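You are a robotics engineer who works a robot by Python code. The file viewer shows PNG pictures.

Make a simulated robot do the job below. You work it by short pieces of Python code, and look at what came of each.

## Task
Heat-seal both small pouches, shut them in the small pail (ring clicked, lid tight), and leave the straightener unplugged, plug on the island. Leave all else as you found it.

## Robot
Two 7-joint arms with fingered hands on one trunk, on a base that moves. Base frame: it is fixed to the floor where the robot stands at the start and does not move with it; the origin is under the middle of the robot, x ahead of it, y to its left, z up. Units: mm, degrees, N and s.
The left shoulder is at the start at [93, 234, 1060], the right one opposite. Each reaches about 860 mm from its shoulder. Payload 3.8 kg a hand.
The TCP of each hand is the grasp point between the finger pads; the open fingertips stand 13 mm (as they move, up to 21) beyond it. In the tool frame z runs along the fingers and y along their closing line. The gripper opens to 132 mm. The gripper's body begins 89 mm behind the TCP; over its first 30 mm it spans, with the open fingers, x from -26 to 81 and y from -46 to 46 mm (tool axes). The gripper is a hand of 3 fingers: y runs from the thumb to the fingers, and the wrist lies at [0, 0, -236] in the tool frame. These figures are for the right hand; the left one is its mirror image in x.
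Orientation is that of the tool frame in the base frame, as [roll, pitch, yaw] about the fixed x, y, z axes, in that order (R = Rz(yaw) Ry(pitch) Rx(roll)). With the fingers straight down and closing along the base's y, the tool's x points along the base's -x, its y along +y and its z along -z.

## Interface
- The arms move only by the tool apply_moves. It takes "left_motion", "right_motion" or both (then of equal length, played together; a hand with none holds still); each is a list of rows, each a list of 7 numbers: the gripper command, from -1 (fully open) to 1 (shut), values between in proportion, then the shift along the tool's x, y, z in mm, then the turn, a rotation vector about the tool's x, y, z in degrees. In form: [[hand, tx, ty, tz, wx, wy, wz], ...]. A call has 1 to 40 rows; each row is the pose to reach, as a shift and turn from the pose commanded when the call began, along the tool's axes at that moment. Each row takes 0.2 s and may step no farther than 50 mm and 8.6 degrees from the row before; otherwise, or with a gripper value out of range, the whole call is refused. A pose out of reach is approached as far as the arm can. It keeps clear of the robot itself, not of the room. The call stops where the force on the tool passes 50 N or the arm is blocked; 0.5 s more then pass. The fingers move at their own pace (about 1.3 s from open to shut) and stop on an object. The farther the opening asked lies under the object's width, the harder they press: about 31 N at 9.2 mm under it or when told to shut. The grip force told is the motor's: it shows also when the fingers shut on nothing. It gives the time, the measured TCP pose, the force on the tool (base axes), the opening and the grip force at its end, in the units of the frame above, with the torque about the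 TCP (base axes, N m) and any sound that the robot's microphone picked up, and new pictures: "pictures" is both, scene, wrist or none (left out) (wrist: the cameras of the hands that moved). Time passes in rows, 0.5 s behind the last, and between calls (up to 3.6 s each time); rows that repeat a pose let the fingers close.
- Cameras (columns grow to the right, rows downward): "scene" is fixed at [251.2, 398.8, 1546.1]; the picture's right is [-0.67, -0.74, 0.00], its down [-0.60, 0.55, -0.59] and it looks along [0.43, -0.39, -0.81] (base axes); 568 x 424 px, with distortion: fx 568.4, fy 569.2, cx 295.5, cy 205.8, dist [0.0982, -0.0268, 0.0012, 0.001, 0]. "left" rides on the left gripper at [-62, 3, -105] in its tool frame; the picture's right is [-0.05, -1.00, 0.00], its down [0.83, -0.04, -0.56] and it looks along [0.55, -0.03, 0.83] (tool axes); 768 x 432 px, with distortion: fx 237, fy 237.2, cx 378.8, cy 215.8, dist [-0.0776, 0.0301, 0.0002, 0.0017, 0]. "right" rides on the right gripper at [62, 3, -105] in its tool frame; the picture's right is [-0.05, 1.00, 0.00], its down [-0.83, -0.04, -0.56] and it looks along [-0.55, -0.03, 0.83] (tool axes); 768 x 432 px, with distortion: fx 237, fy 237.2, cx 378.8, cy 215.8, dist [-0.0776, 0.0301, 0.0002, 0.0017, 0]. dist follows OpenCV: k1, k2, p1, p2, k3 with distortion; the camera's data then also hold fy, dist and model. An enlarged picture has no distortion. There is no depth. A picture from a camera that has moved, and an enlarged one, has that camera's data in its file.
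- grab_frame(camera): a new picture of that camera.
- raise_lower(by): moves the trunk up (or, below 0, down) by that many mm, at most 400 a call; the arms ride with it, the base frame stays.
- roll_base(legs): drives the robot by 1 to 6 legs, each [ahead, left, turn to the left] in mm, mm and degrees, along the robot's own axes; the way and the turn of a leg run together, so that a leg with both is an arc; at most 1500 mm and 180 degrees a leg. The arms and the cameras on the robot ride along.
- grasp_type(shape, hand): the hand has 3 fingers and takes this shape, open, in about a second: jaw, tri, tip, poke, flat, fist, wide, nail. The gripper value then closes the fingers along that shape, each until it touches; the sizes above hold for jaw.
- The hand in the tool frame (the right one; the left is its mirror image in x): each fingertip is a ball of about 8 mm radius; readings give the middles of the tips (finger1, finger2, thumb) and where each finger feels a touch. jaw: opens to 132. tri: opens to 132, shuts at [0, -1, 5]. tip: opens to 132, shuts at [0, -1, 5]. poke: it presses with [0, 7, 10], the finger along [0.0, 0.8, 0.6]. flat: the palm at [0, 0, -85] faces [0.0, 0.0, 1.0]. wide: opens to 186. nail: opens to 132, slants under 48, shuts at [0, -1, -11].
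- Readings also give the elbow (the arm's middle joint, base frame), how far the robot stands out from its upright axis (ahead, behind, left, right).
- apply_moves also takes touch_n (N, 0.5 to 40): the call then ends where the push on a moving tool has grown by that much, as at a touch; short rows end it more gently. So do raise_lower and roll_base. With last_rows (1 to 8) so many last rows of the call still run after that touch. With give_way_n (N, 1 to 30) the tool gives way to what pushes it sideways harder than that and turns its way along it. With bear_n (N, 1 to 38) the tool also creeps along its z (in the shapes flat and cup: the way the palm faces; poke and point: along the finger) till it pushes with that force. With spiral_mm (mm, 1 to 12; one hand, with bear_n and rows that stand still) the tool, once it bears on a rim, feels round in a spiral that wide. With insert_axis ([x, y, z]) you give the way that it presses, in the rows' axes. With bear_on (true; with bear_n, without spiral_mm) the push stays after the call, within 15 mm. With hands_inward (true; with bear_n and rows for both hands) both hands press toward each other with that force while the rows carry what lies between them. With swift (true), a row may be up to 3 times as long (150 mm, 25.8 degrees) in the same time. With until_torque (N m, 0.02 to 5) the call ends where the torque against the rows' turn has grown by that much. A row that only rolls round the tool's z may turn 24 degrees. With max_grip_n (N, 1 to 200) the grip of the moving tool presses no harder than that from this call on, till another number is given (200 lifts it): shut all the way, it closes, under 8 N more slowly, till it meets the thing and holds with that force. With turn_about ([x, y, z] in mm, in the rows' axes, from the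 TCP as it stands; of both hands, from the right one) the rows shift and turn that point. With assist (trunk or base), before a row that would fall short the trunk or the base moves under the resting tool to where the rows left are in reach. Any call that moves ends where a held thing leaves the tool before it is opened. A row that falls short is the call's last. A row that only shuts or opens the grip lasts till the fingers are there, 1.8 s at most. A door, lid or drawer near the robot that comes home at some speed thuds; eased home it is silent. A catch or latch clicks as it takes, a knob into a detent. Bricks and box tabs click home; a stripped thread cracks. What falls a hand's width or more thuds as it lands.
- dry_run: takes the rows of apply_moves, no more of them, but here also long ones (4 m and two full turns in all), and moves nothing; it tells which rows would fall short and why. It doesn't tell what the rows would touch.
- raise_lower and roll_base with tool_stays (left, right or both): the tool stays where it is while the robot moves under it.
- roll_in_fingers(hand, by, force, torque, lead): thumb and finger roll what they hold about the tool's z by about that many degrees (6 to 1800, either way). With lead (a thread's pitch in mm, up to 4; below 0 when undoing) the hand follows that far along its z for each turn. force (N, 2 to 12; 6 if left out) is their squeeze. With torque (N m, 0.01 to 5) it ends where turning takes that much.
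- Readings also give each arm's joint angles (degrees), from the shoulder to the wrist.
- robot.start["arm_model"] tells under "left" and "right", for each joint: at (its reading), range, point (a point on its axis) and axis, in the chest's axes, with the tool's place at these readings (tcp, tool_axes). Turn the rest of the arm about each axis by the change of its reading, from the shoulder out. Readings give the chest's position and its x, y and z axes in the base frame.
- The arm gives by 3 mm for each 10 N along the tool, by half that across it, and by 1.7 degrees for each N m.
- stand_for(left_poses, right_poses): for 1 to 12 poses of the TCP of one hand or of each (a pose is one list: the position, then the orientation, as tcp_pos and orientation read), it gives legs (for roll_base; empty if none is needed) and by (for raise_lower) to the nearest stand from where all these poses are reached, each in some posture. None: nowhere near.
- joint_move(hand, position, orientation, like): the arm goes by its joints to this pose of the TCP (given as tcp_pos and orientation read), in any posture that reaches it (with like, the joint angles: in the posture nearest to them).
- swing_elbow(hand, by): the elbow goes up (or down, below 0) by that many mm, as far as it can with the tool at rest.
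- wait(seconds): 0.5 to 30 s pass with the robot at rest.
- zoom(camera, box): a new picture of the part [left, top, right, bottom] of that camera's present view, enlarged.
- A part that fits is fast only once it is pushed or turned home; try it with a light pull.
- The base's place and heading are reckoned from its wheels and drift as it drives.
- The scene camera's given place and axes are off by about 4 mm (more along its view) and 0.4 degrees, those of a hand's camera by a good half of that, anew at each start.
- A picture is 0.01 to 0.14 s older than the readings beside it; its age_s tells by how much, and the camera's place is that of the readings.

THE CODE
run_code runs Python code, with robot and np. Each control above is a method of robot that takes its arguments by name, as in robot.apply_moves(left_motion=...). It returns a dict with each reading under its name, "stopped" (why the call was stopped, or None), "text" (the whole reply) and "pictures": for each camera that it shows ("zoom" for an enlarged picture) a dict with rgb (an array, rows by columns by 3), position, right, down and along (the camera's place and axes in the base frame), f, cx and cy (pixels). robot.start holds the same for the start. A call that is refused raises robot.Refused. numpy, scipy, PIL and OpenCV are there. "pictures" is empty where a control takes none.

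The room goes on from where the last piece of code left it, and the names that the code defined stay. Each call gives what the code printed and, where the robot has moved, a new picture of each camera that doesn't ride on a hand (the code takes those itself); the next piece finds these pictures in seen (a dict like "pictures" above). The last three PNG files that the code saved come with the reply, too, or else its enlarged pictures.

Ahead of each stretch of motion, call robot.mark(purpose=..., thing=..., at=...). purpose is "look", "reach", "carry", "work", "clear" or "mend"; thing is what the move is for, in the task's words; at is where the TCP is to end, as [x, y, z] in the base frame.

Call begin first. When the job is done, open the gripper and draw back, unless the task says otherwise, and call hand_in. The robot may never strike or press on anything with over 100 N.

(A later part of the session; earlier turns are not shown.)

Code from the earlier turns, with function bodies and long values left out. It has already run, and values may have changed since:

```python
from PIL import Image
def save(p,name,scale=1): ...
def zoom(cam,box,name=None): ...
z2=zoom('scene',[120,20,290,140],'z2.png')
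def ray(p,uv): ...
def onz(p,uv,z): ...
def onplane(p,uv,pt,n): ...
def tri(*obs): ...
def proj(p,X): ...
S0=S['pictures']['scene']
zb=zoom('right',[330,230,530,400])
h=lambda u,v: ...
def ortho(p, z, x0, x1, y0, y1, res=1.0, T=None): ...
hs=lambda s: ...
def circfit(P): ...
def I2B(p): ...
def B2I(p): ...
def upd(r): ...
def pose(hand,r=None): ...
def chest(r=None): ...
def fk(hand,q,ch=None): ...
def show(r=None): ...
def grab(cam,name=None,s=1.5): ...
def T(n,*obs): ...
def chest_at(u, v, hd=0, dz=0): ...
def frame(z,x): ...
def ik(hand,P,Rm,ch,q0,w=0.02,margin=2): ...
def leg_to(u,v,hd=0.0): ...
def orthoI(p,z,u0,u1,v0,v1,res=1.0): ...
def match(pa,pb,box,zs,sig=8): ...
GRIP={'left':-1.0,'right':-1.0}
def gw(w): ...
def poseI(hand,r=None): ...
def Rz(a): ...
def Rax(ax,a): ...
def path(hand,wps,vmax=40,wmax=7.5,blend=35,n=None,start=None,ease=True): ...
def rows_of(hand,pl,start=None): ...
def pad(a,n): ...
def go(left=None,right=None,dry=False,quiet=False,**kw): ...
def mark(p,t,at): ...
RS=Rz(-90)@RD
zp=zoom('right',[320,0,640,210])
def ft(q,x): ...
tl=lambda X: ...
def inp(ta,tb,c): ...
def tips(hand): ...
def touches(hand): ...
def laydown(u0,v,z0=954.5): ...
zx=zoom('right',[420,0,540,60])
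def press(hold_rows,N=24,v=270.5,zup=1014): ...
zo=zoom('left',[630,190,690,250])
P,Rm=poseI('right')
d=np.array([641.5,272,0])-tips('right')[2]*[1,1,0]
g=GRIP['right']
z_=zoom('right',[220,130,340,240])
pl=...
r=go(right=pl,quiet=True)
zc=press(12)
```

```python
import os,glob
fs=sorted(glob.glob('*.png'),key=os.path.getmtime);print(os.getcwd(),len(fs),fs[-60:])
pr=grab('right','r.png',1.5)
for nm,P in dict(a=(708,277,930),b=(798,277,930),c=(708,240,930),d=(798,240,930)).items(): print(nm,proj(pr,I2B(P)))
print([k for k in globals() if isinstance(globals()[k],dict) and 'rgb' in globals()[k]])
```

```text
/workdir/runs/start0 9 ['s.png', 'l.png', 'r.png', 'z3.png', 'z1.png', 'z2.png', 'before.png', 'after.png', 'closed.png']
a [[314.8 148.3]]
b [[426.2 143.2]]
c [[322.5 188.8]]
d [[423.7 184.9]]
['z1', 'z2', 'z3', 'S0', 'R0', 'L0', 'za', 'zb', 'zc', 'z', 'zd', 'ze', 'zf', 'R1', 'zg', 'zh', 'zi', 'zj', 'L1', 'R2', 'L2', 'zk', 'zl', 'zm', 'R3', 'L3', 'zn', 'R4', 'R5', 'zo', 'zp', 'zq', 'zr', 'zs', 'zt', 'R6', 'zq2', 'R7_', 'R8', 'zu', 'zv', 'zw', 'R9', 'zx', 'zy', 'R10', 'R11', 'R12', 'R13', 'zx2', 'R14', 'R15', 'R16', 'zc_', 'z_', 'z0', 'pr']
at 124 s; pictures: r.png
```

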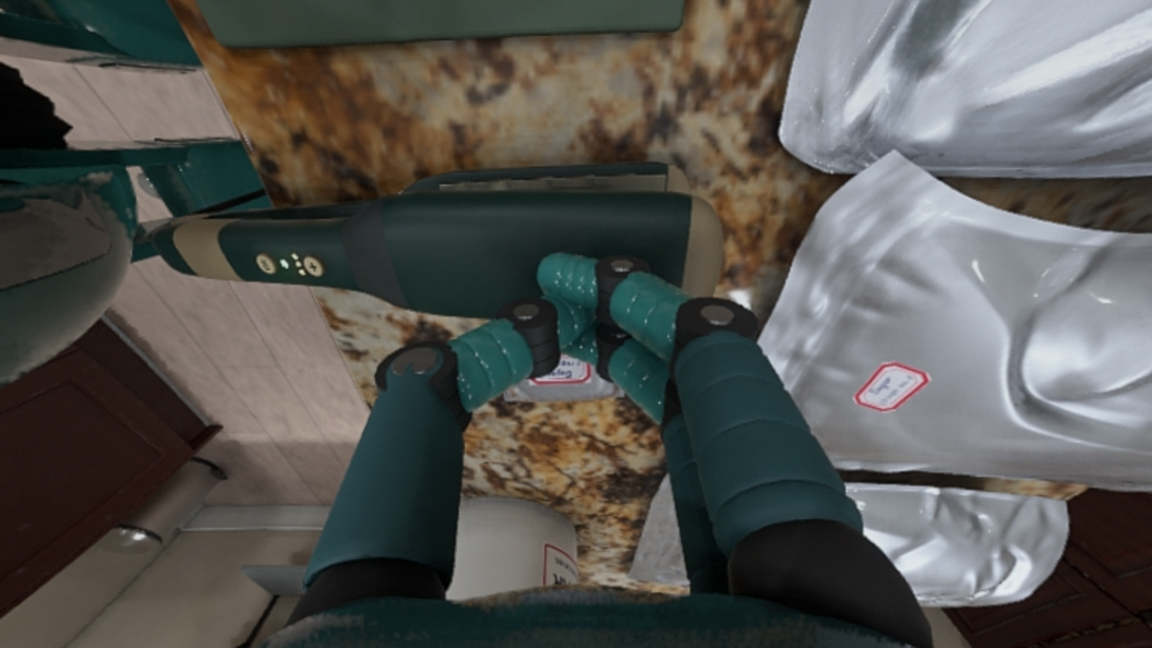

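```python
names=[k for k in globals() if isinstance(globals()[k],dict) and 'rgb' in globals()[k]]
tiles=[]
from PIL import ImageDraw
for k in names:
    p=globals()[k];c=B2I(p['position'])
    if abs(c[1]-700)<30 and abs(c[2]-1270)<40:
        uv=proj(p,I2B([753,265,930]))[0];H,W_=np.array(p['rgb']).shape[:2]
        print(k,np.round(c),round(p['f']),np.round(uv),(H,W_))
        if 0<uv[0]<W_ and 0<uv[1]<H and p['f']>500:
            o=orthoI(p,930,690,820,225,300,0.4)
            im=o if isinstance(o,Image.Image) else Image.fromarray(np.array(o).astype(np.uint8))
            ImageDraw.Draw(im).text((2,2),k,fill=(255,255,0));tiles.append(im)
w_,h_=tiles[0].size;n=len(tiles);cols=6
M=Image.new('RGB',(w_*cols,h_*((n+cols-1)//cols)))
for i,t in enumerate(tiles): M.paste(t,((i%cols)*w_,(i//cols)*h_))
M.save('m.png');print(M.size)
```

```text
z1 [ 844.  706. 1270.] 1158 [307. 255.] (435, 768)
zc [ 843.  706. 1268.] 656 [345. 215.] (435, 768)
L2 [ 846.  706. 1268.] 237 [665. 156.] (432, 768)
zk [ 846.  706. 1268.] 821 [854. 184.] (435, 768)
zl [ 846.  706. 1268.] 506 [398. 169.] (435, 768)
L3 [ 845.  706. 1268.] 237 [665. 155.] (432, 768)
zn [ 845.  706. 1268.] 637 [650. 142.] (435, 768)
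zo [ 846.  706. 1269.] 1640 [ 417. -246.] (435, 768)
zq [ 845.  706. 1268.] 821 [856. 183.] (435, 768)
zs [ 845.  706. 1268.] 717 [1236.  216.] (435, 768)
zt [ 845.  706. 1268.] 611 [1476.  234.] (435, 768)
zq2 [ 845.  706. 1268.] 821 [857. 182.] (435, 768)
zv [ 845.  706. 1269.] 758 [685. 186.] (435, 768)
zy [ 845.  706. 1268.] 1857 [123. 543.] (435, 768)
zc_ [ 844.  706. 1270.] 656 [340. 218.] (435, 768)
z0 [ 846.  706. 1269.] 1158 [307. 259.] (435, 768)
(1128, 650)
at 124 s; pictures: m.png
```

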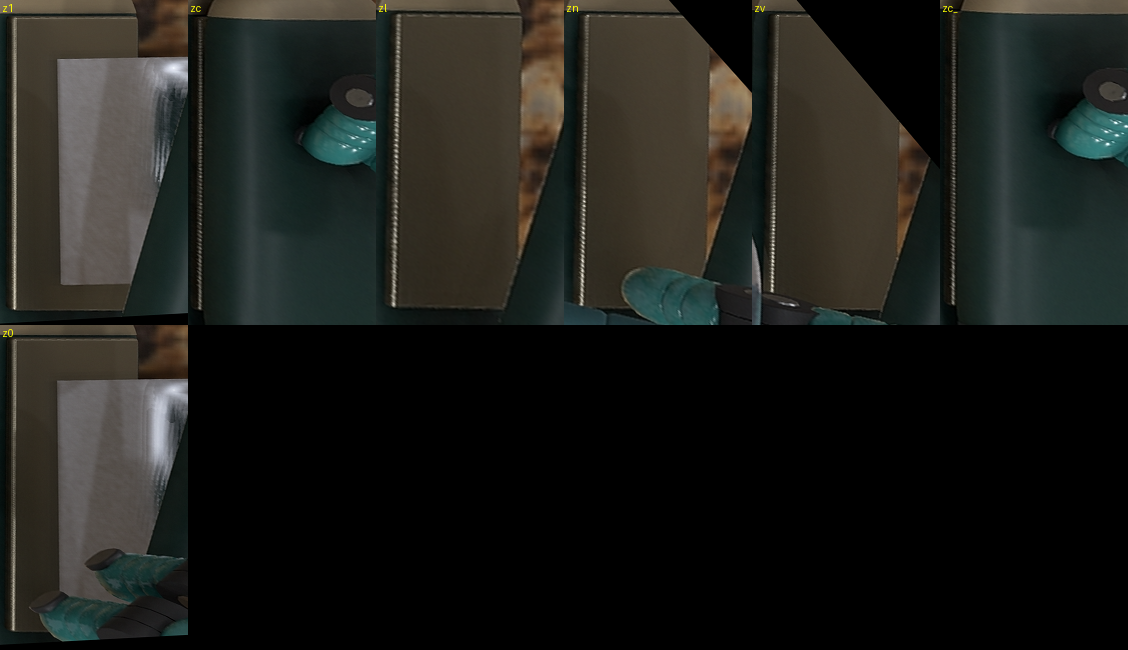

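```python
pl_=grab('left','l.png',1.5)
for nm,P in dict(a=(642,491,937),b=(642,581,937),c=(683,491,937),d=(683,581,937)).items(): print(nm,proj(pl_,I2B(P)))
za_=zoom('left',[455,170,590,250],'z1.png')
zb_=zoom('left',[655,115,705,190],'z2.png')
```

```text
a [[498.6 211.6]]
b [[446.8 209. ]]
c [[507.  190.1]]
d [[452.3 186.9]]
at 124 s; pictures: l.png, z1.png, z2.png
```

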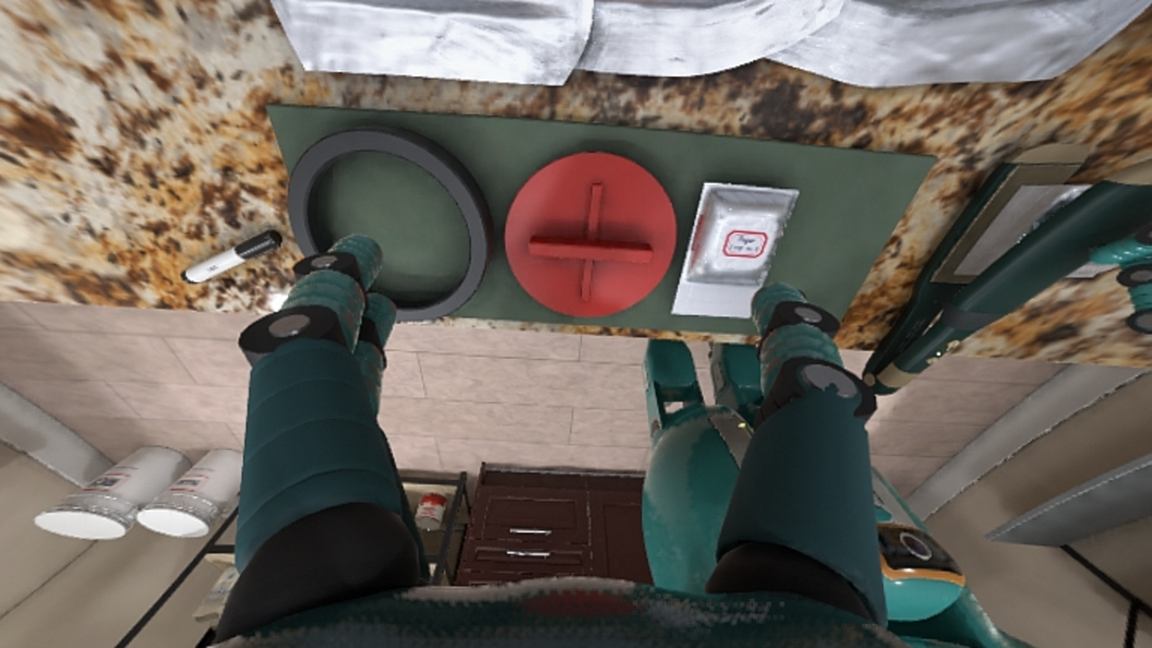

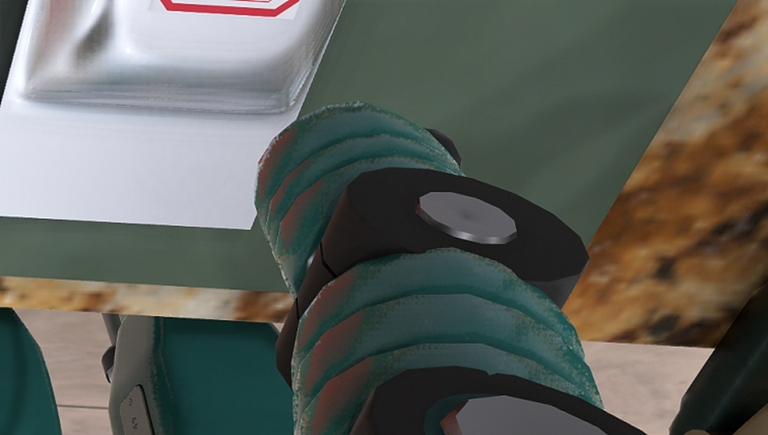

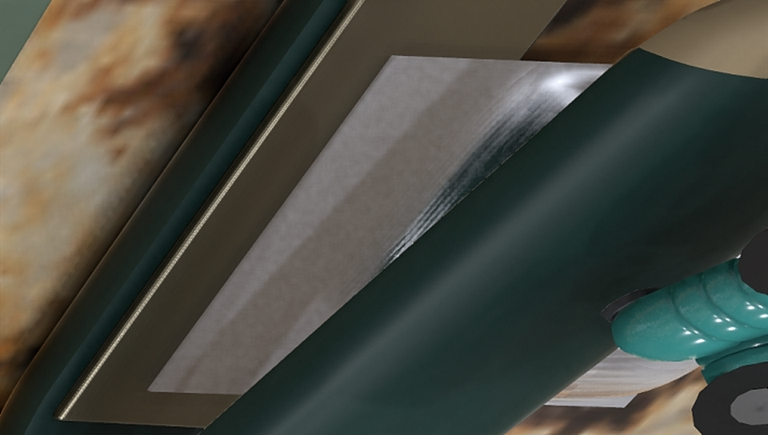

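```python
acc=[]
for i in range(6):
    p=zoom('left',[655,115,705,190])
    o=orthoI(p,930,700,806,232,285,0.15)
    acc.append(np.array(o).astype(float))
A=np.mean(acc,0);print(A.shape)
g=A.mean(2);lo,hi=np.percentile(g[60:650,70:250],[1,99]);print(lo,hi)
E=np.clip((g-lo+5)/(hi-lo+10),0,1)*255
C=np.clip((A[...,0]-A[...,2]+5)/25,0,1)*255
Image.fromarray(np.hstack([A,np.dstack([E]*3),np.dstack([C]*3)]).astype(np.uint8)).save('m.png')
```

```text
(707, 354, 3)
84.66666666666667 125.22222222222223
at 124 s; pictures: m.png
```

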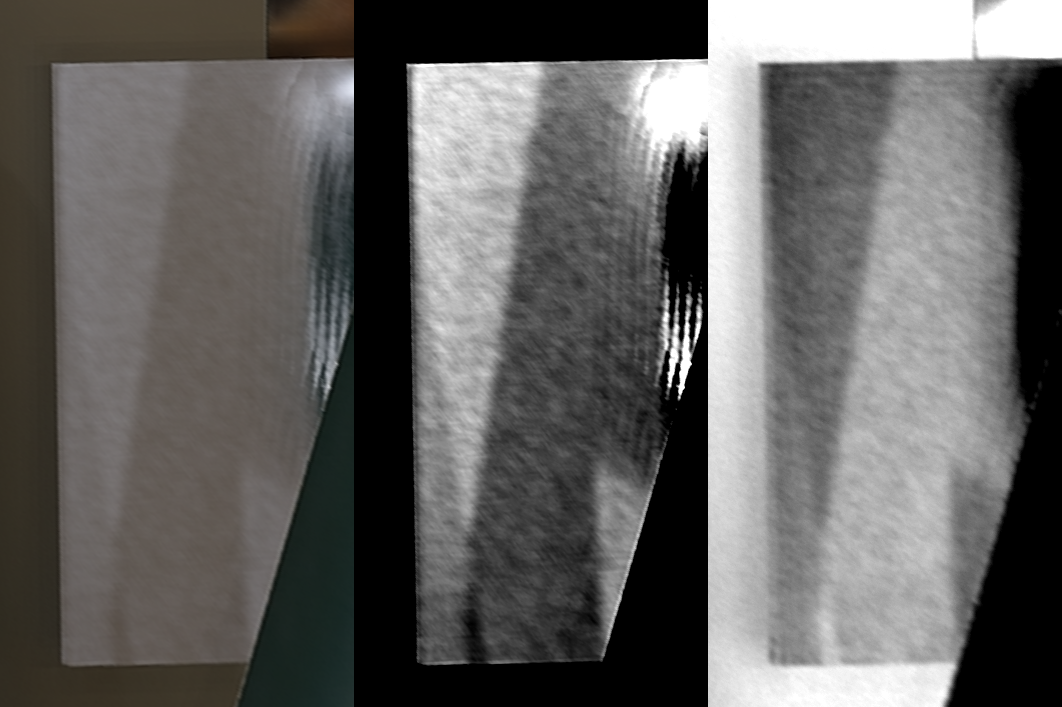

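```python
mark('work','straightener, to heat-seal the first small pouch',[768,270.5,962])
def press2(hold_rows,N=30,v=270.5,u=768,zup=1014):
    pl=path('right',[((u-2,v,985),RS,None),((u,v,965),RS,None)],vmax=12,blend=5)
    r=go(right=pl,quiet=True);print(r['time_s'],r['stopped'],poseI('right')[0],B2I(r['right_contact_force']))
    P,Rm=poseI('right')
    r=go(right=[(P,Rm,1.0)]*hold_rows,bear_n=N,quiet=True);print(r['time_s'],r['stopped'],poseI('right')[0],B2I(r['right_contact_force']),tips('right'));print(r['text'])
    zs_=[zoom('left',[650,105,715,190]),zoom('right',[220,100,480,240])]
    pl=path('right',[((767,v,995),RS,None),((763,v,zup+14),RS,None)],vmax=16,blend=5)
    r=go(right=pl)
    return zs_
zs_=press2(32)
z1=zoom('left',[650,105,715,190],'after.png')
save(zs_[0],'z1.png');save(zs_[1],'z2.png')
```

```text
125.8 None [770.3 269.6 963.2] [-0.1  0.2  3.1]
132.3 None [770.2 269.  960.7] [ 0.7 -2.7 30.6] [[767.3 281.5 959.5]
 [765.9 257.5 959.3]
 [771.3 269.7 961.4]]
time_s: 132.3
left_tcp_pos: [1031.2, 199.4, 1167.0]
left_orientation: [-180.0, 0.2, 149.1]
left_contact_force: [-0.5, 0.0, -0.1]
left_mean force: [-0.08, 0.02, 0.12]
left_torque: [-0.02, 0.02, 0.01]
left_width: 132.2
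left_finger_force: 0.1
left_shape: jaw
left_fingertips: [[-11.9, 74.1, 5.4], [11.7, 73.6, 4.8], [-0.3, -75.4, 4.2]]
left_joint angles: [92.2, 70.1, -52.5, 75.8, -84.5, 115.1, -60.9]
left_elbow: [873.6, 415.7, 1269.7]
right_tcp_pos: [798.6, -166.8, 960.7]
right_orientation: [179.3, -0.2, 58.7]
right_contact_force: [-0.8, -2.7, 30.6]
right_mean force: [-1.22, -2.37, 28.15]
right_torque: [0.03, 0.06, -0.01]
right_width: 0.2
right_finger_force: 30.2
right_shape: jaw
right_fingertips: [[12.5, -3.0, 1.2], [-11.5, -4.3, 1.3], [0.7, 1.1, -0.7]]
right_touch: [-, -, [0.7, 0.7, 3.5]]
right_joint angles: [84.9, 39.8, -65.7, 88.9, 85.5, -93.5, 65.9]
right_elbow: [538.3, -308.7, 1175.7]
right joints allow a turn about the tool's z of: [110.0, -230.0]
trunk travel left (down, up): [-483.0, -1.0]
robot x, y, heading: [427.1, 149.1, -31.4]
stands out: [579.0, 280.0, 529.0, 403.0]
chest position: [408.5, 158.9, 1185.4]
chest axes: [[0.8521, -0.5113, -0.1121], [0.5145, 0.8575, 0.0], [0.0961, -0.0577, 0.9937]]
t 133.8 stopped: None
left I [ 781.9  703.1 1167. ] x [-1.0, -0.0, -0.01] y [-0.0, 1.0, -0.0] z [0.01, 0.0, -1.0] F [-0.1 -0.5 -0.6] T [-0.02, -0.0, 0.0] w 132.2 g 0.0 q [92.4, 70.2, -52.4, 76.0, -84.4, 115.2, -60.8] elb [ 534.   808.3 1273.5]
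right I [ 762.7  270.7 1012.8] x [-0.0, 1.0, -0.01] y [1.0, 0.0, -0.01] z [-0.01, -0.01, -1.0] F [-1.1  0.4  0.4] T [-0.01, -0.04, 0.06] w 0.2 g 30.2 q [89.4, 40.5, -62.7, 89.2, 90.2, -99.3, 66.7] elb [ 622.1   14.6 1205.7]
base [289. 348.] -0.3 trunk [-483.0, -1.0]
   right joints allow a turn about the tool's z of : [100.0, -230.0]
at 134 s; pictures: scene, after.png, z1.png, z2.png
```

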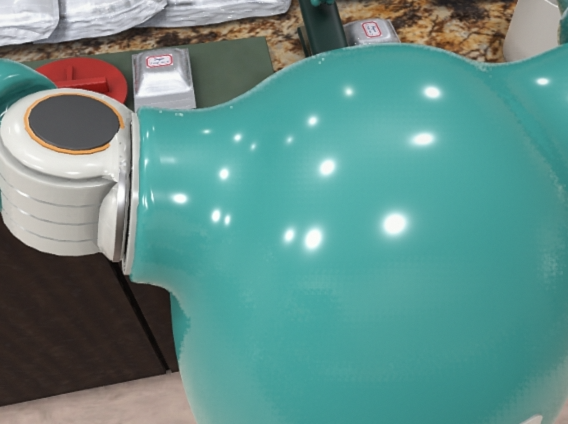

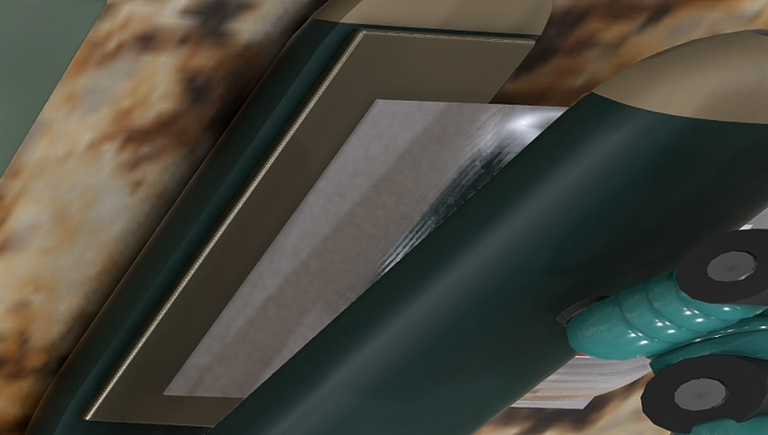

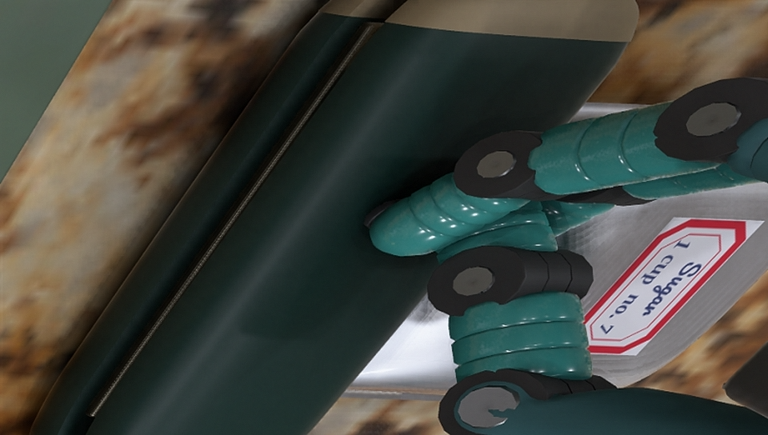

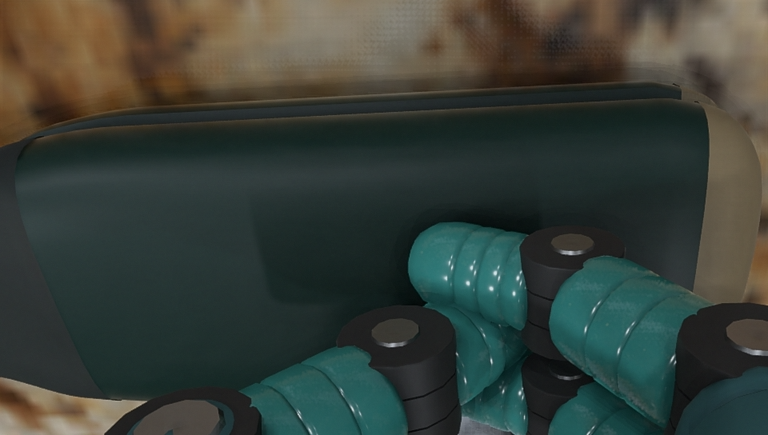

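```python
names=['za','zb','zd','ze','zf','zg','zh','zi','zj','zk','zm','zo','zp','zq','zr','zs','zt','zu','zw','zx','zy','zx2','z_','z2','z3']
tiles=[]
for k in names:
    p=globals()[k];im=Image.fromarray(np.array(p['rgb']).astype(np.uint8)).resize((300,190));ImageDraw.Draw(im).text((2,2),k,fill=(255,255,0));tiles.append(im)
cols=5;M=Image.new('RGB',(300*cols,190*5))
for i,t in enumerate(tiles): M.paste(t,((i%cols)*300,(i//cols)*190))
M.save('m.png');save(S0,'s.png',2)
```

```text
at 134 s; pictures: m.png, s.png
```

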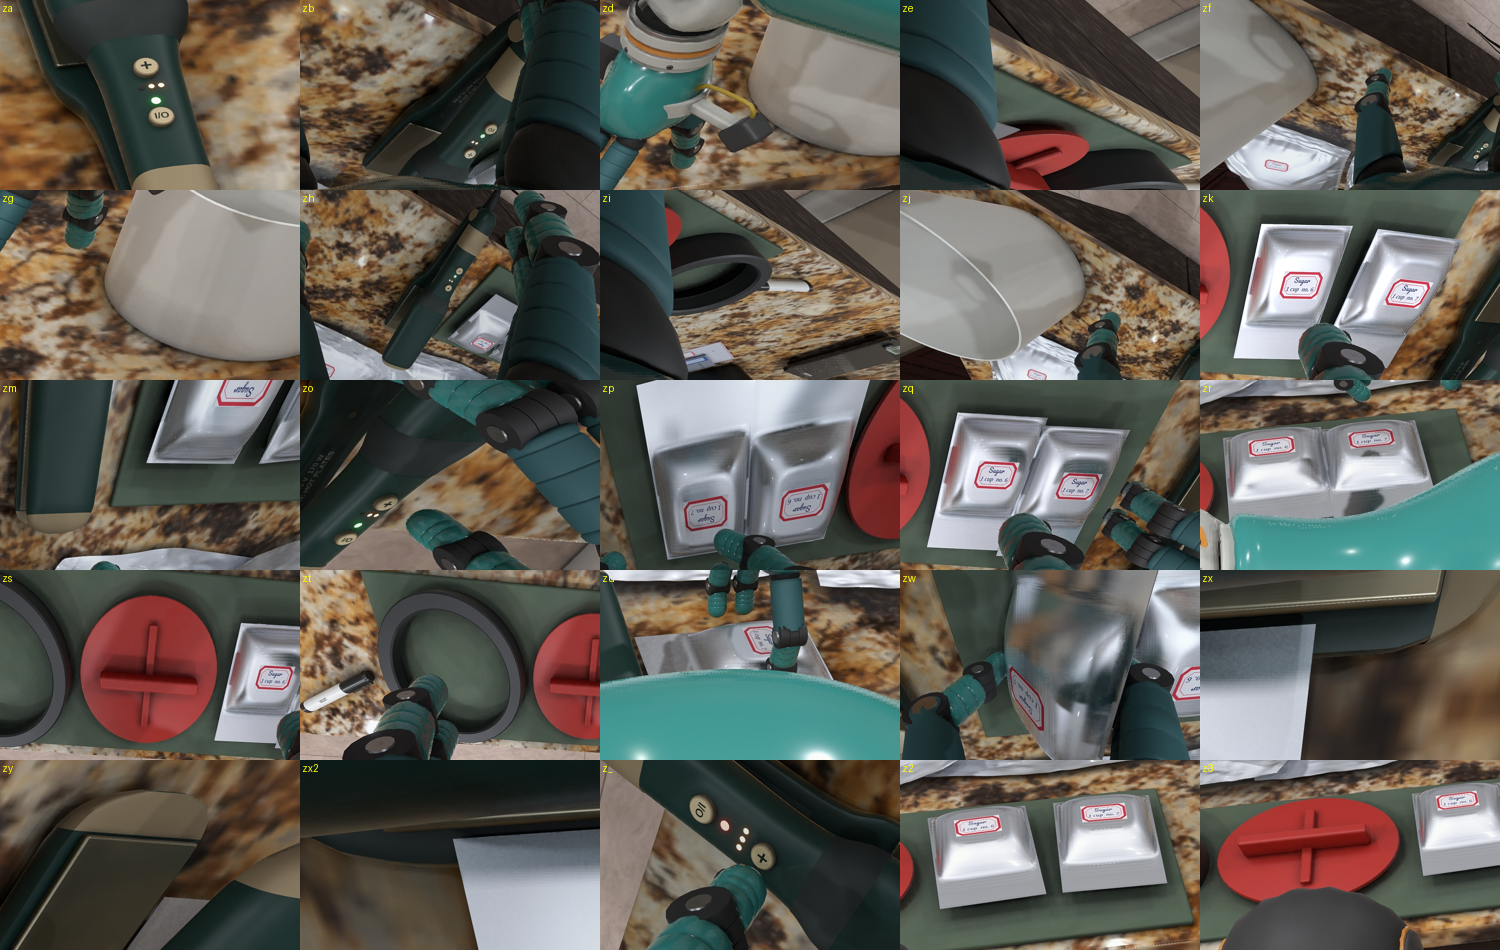

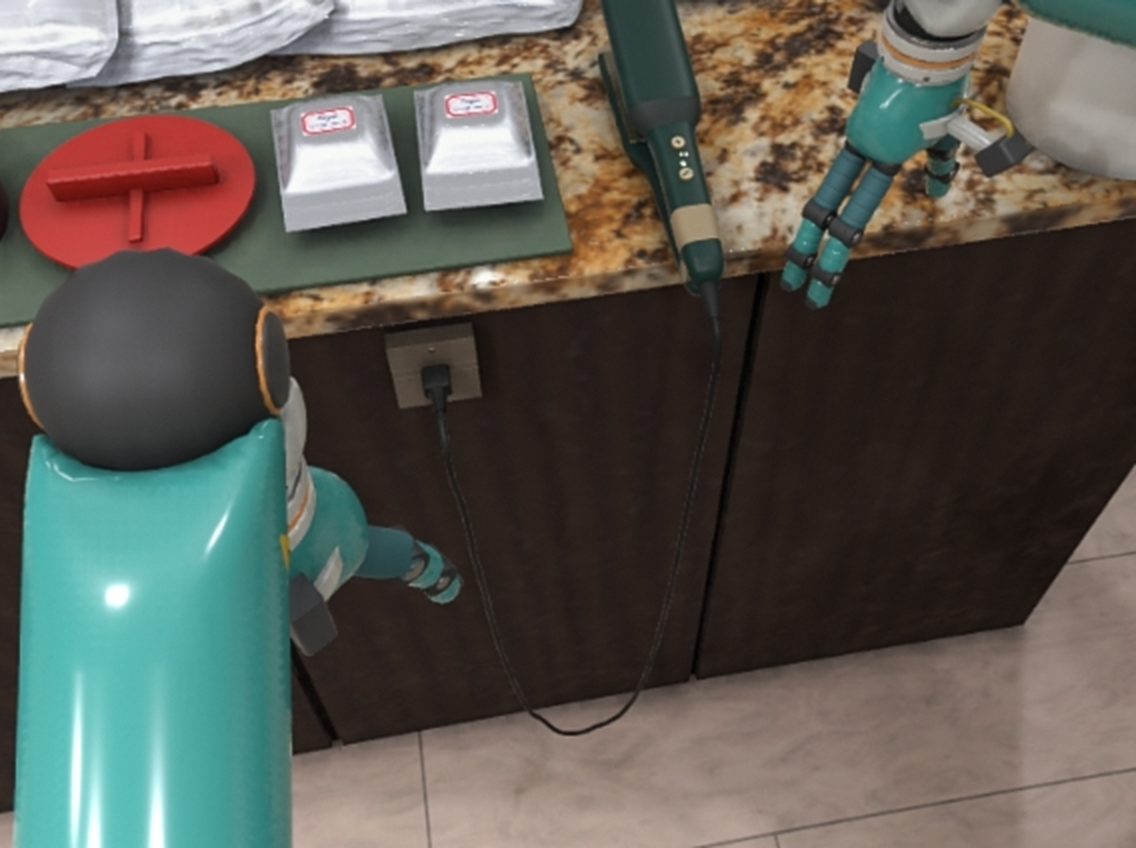

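```python
save(z2,'z1.png',1.6);save(zp,'z2.png',1.5);save(zx,'z3.png',1.2)
o=orthoI(z2,937.5,625,800,370,600,0.25)
g=np.array(o).astype(float).mean(2);E=np.clip((g-130)/(215-130),0,1)*255
Image.fromarray(E.astype(np.uint8)).save('z3.png')
```

```text
at 134 s; pictures: z1.png, z2.png, z3.png
```

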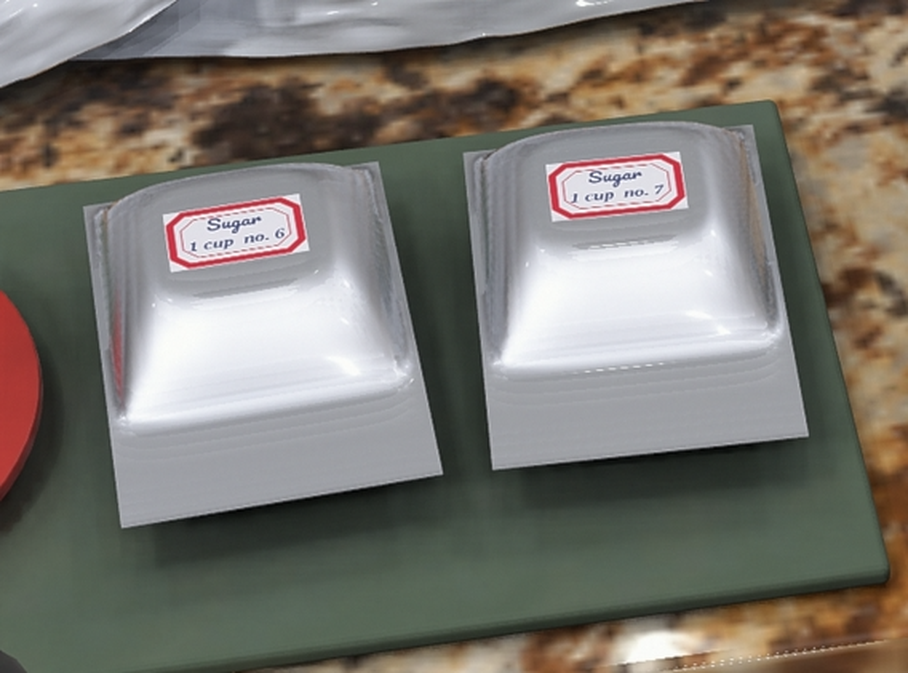

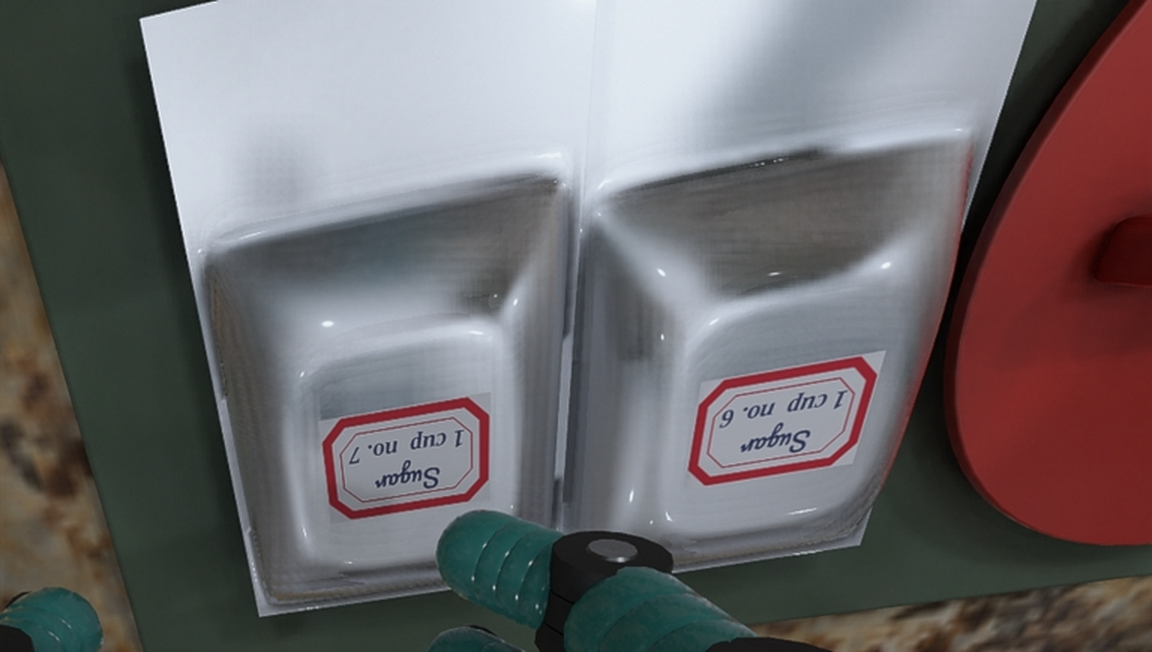

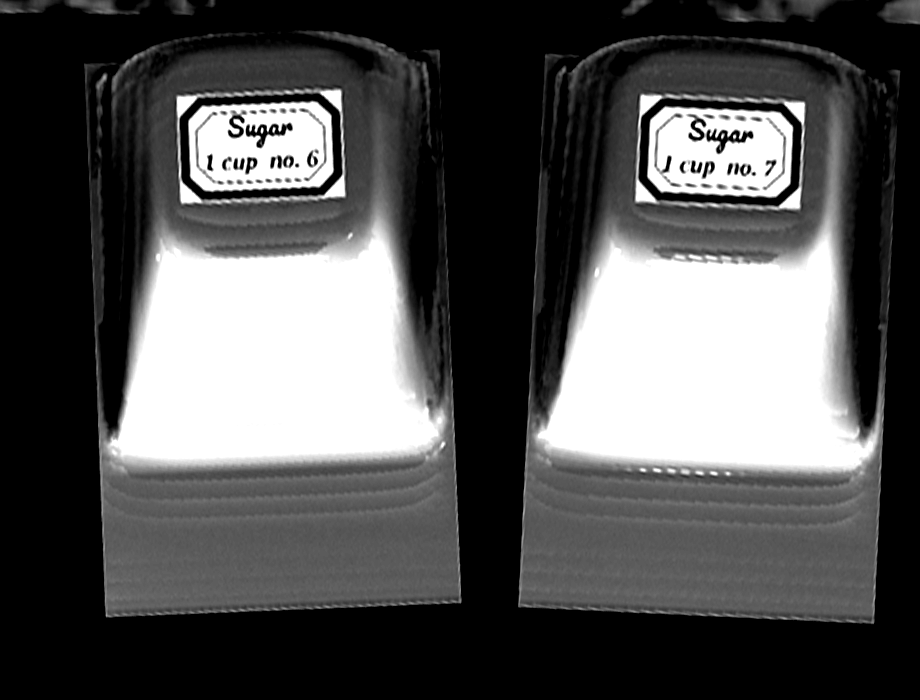

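```python
def crop(p,box,s,gam=0.6):
    a=np.array(p['rgb']).astype(float)/255;a=(a**gam*255).astype(np.uint8)
    return Image.fromarray(a).crop(box).resize(((box[2]-box[0])*s,(box[3]-box[1])*s),Image.BICUBIC)
A=crop(zs_[0],(290,0,430,120),5);B=crop(z1,(290,0,430,120),5)
M=Image.new('RGB',(1400,600));M.paste(A,(0,0));M.paste(B,(700,0));M.save('z1.png')
A=crop(zs_[0],(30,315,170,435),5);B=crop(z1,(30,315,170,435),5)
M=Image.new('RGB',(1400,600));M.paste(A,(0,0));M.paste(B,(700,0));M.save('z2.png')
A=crop(zs_[1],(600,60,768,200),6);A.save('z3.png')
for p in (zs_[0],z1,zs_[1]): print(B2I(p['position']),p['f'],B2I(p['along']),p['cx'],p['cy'])
```

```text
[ 843.3  706.3 1269.9] 1157.6 [-0.6 -0.  -0.8] -1145.3 564.8
[ 843.1  705.8 1270.8] 1157.6 [-0.6 -0.  -0.8] -1145.3 564.8
[ 773.1  332.1 1062.9] 673.6 [-0.  -0.6 -0.8] 472.8 353.9
at 134 s; pictures: z1.png, z2.png, z3.png
```

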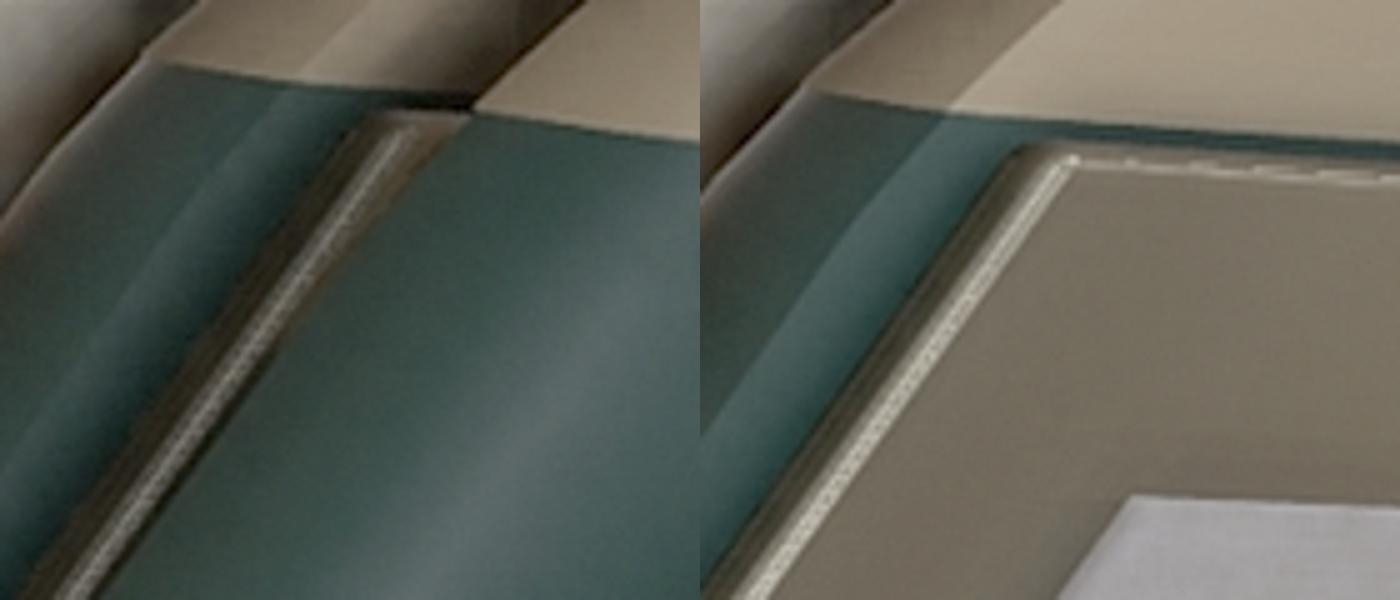

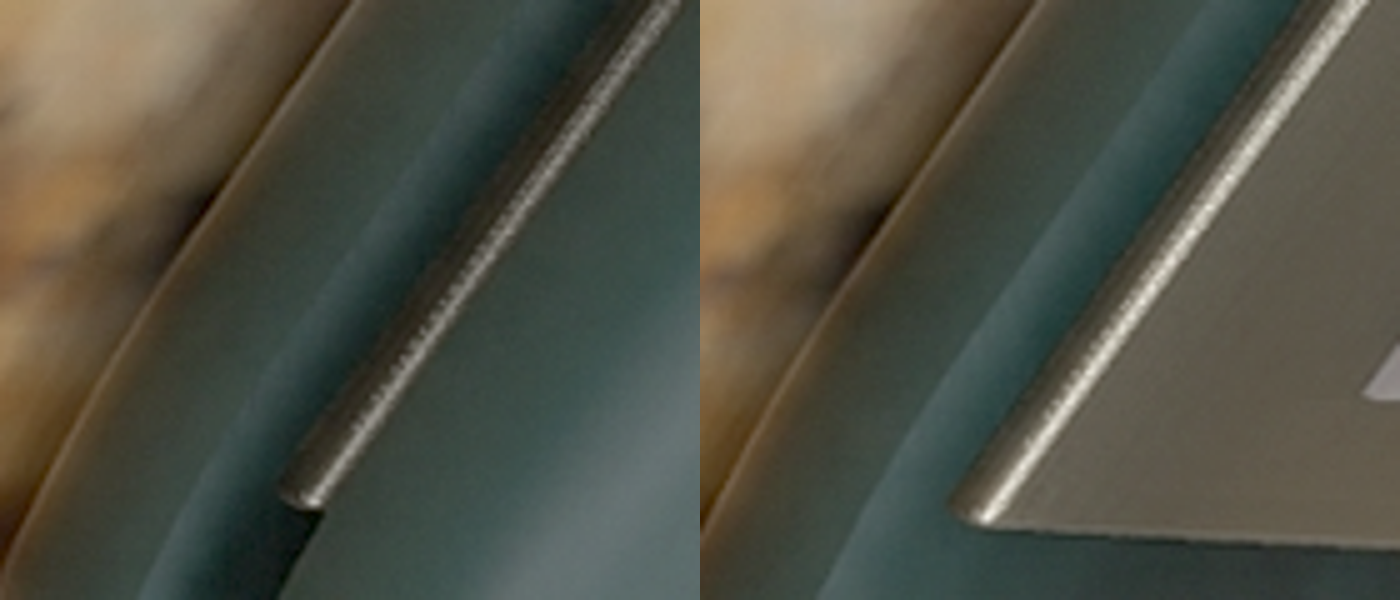

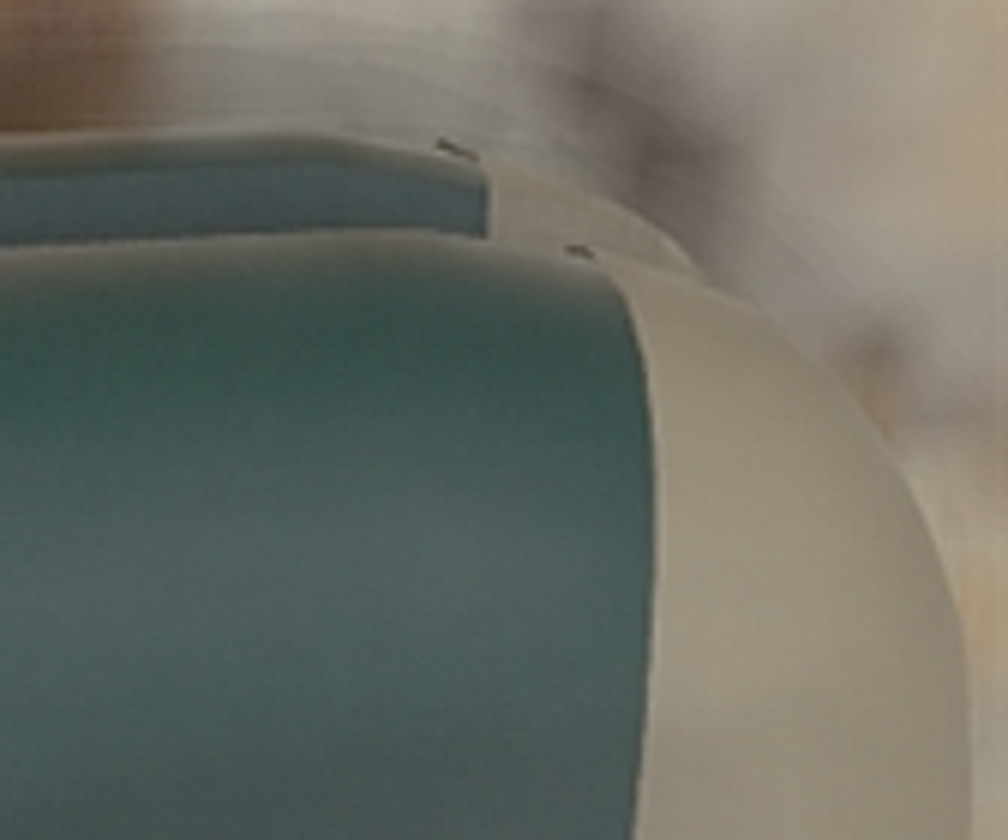

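```python
def gam(p,g=0.55,s=1.5,rot=0):
    a=np.array(p['rgb']).astype(float)/255;im=Image.fromarray((a**g*255).astype(np.uint8));im=im.resize((int(im.width*s),int(im.height*s)),Image.BICUBIC)
    return im.rotate(rot,expand=True,resample=Image.BICUBIC) if rot else im
gam(zb,rot=130).save('z1.png');gam(zo,rot=130).save('z2.png')
```

```text
at 134 s; pictures: z1.png, z2.png
```

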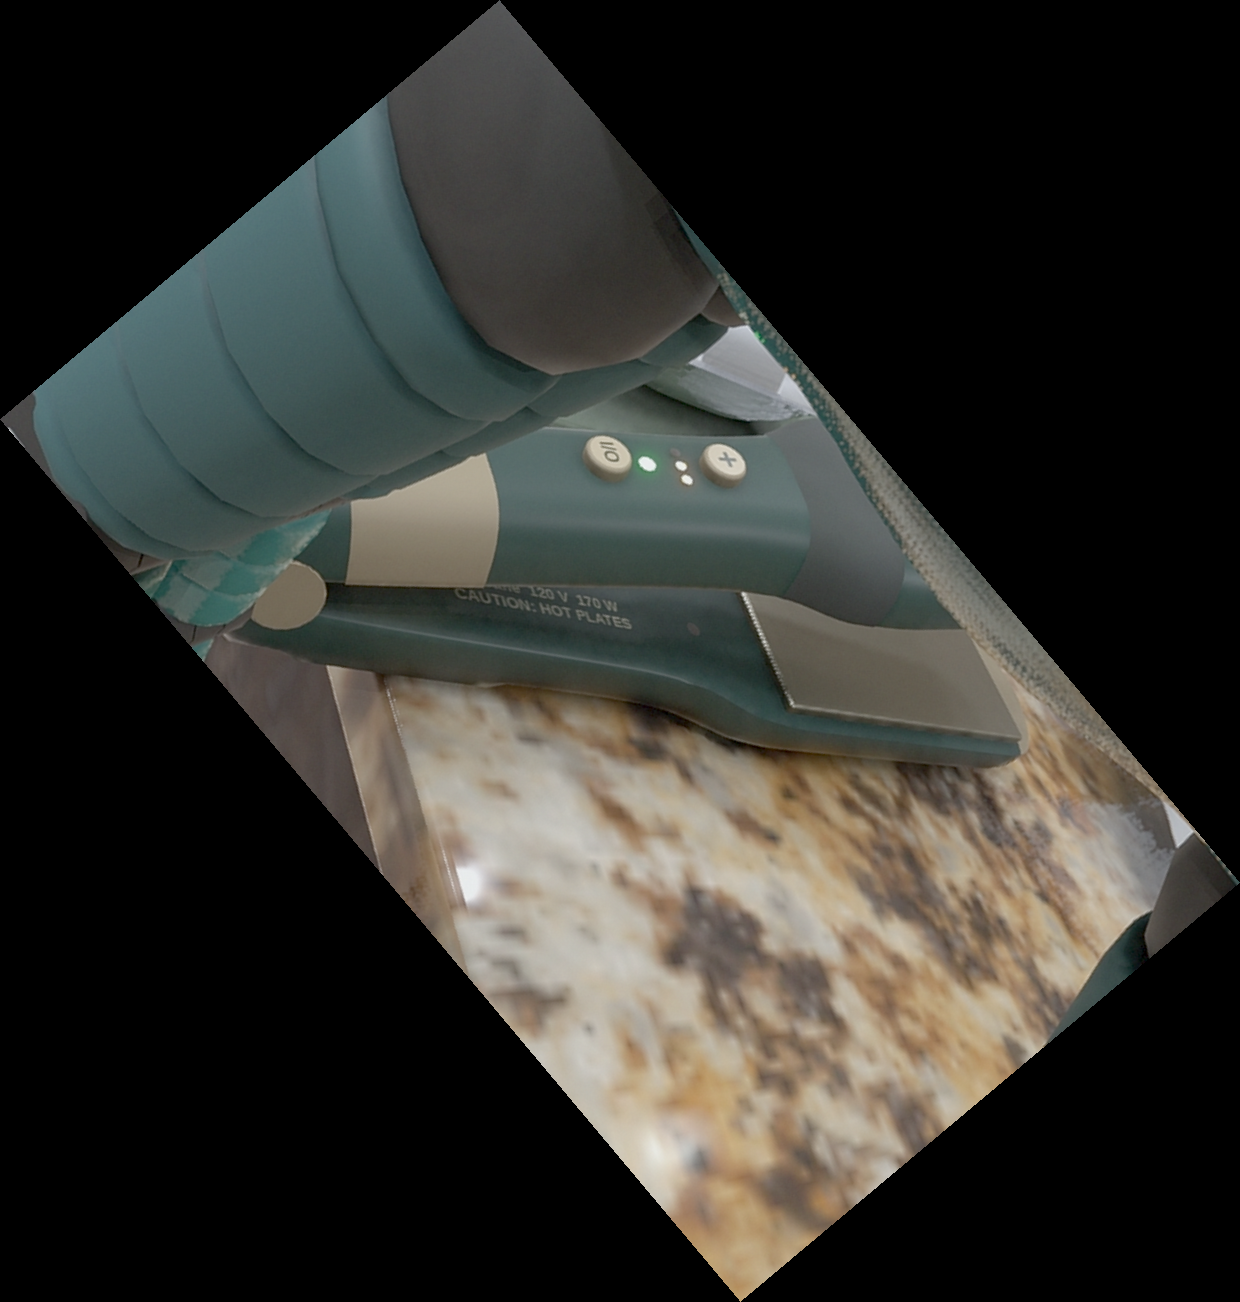

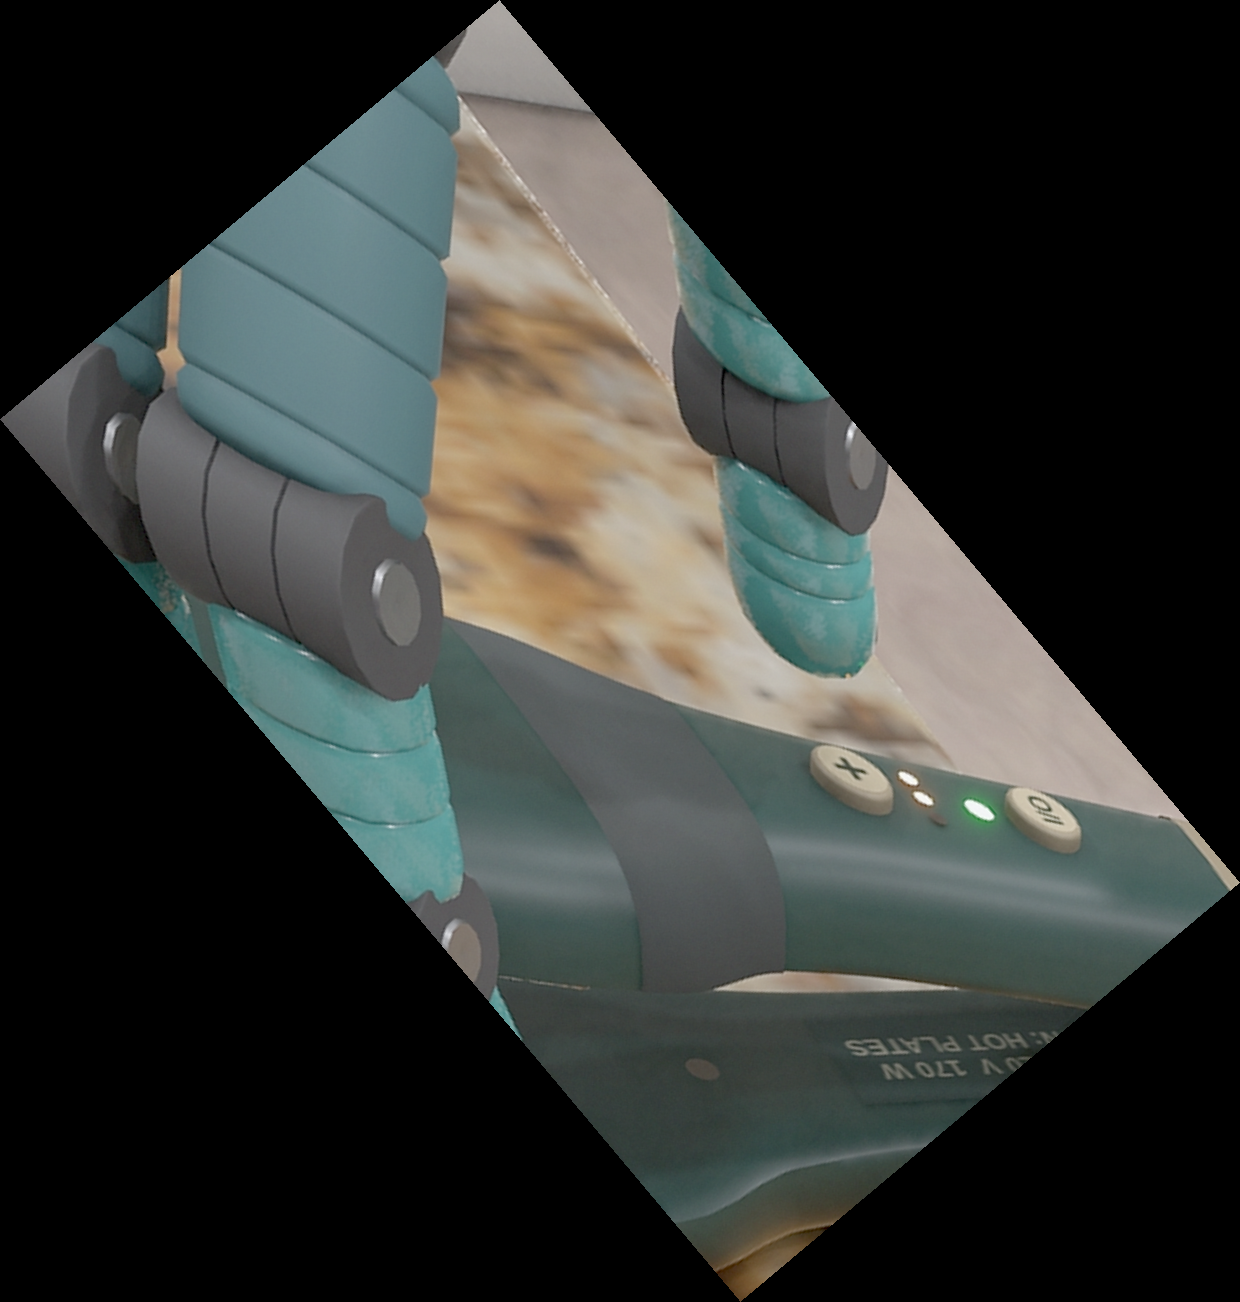

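```python
mark('mend','first small pouch, draw its shoulder back from the plates',[753.6,183.4,943])
pl=path('right',[((758,215,1020),RS,gw(70)),((753.6,193.4,985),RS,gw(88)),((753.6,193.4,943),RS,gw(88))],vmax=18,blend=20)
r=go(right=pl,quiet=True);print(len(pl),r['stopped'],poseI('right')[0],r['right_width'],B2I(r['right_contact_force']))
P0=np.array([753.6,193.4,943.])
rows=[(P0,RS,gw(66))]+[(P0+[0,-d,0],RS,gw(66)) for d in (0,2,5,8,10)]
r=go(right=rows,max_grip_n=5,quiet=True);print(r['stopped'],poseI('right')[0],r['right_width'],r['right_finger_force'],B2I(r['right_contact_force']),touches('right'))
z2_=zoom('left',[650,105,715,190],'z1.png')
pr=grab('right','r.png',1.5)
```

```text
10 None [752.3 194.3 940.9] 86.5 [-0.5  0.3  0.2]
None [755.5 183.3 944.4] 72.5 5.2 [0.5 1.6 1.6] [[795.3, 194.0, 934.0], [794.7, 171.1, 935.6], [719.5, 182.9, 938.0]]
at 138 s; pictures: scene, z1.png, r.png
```

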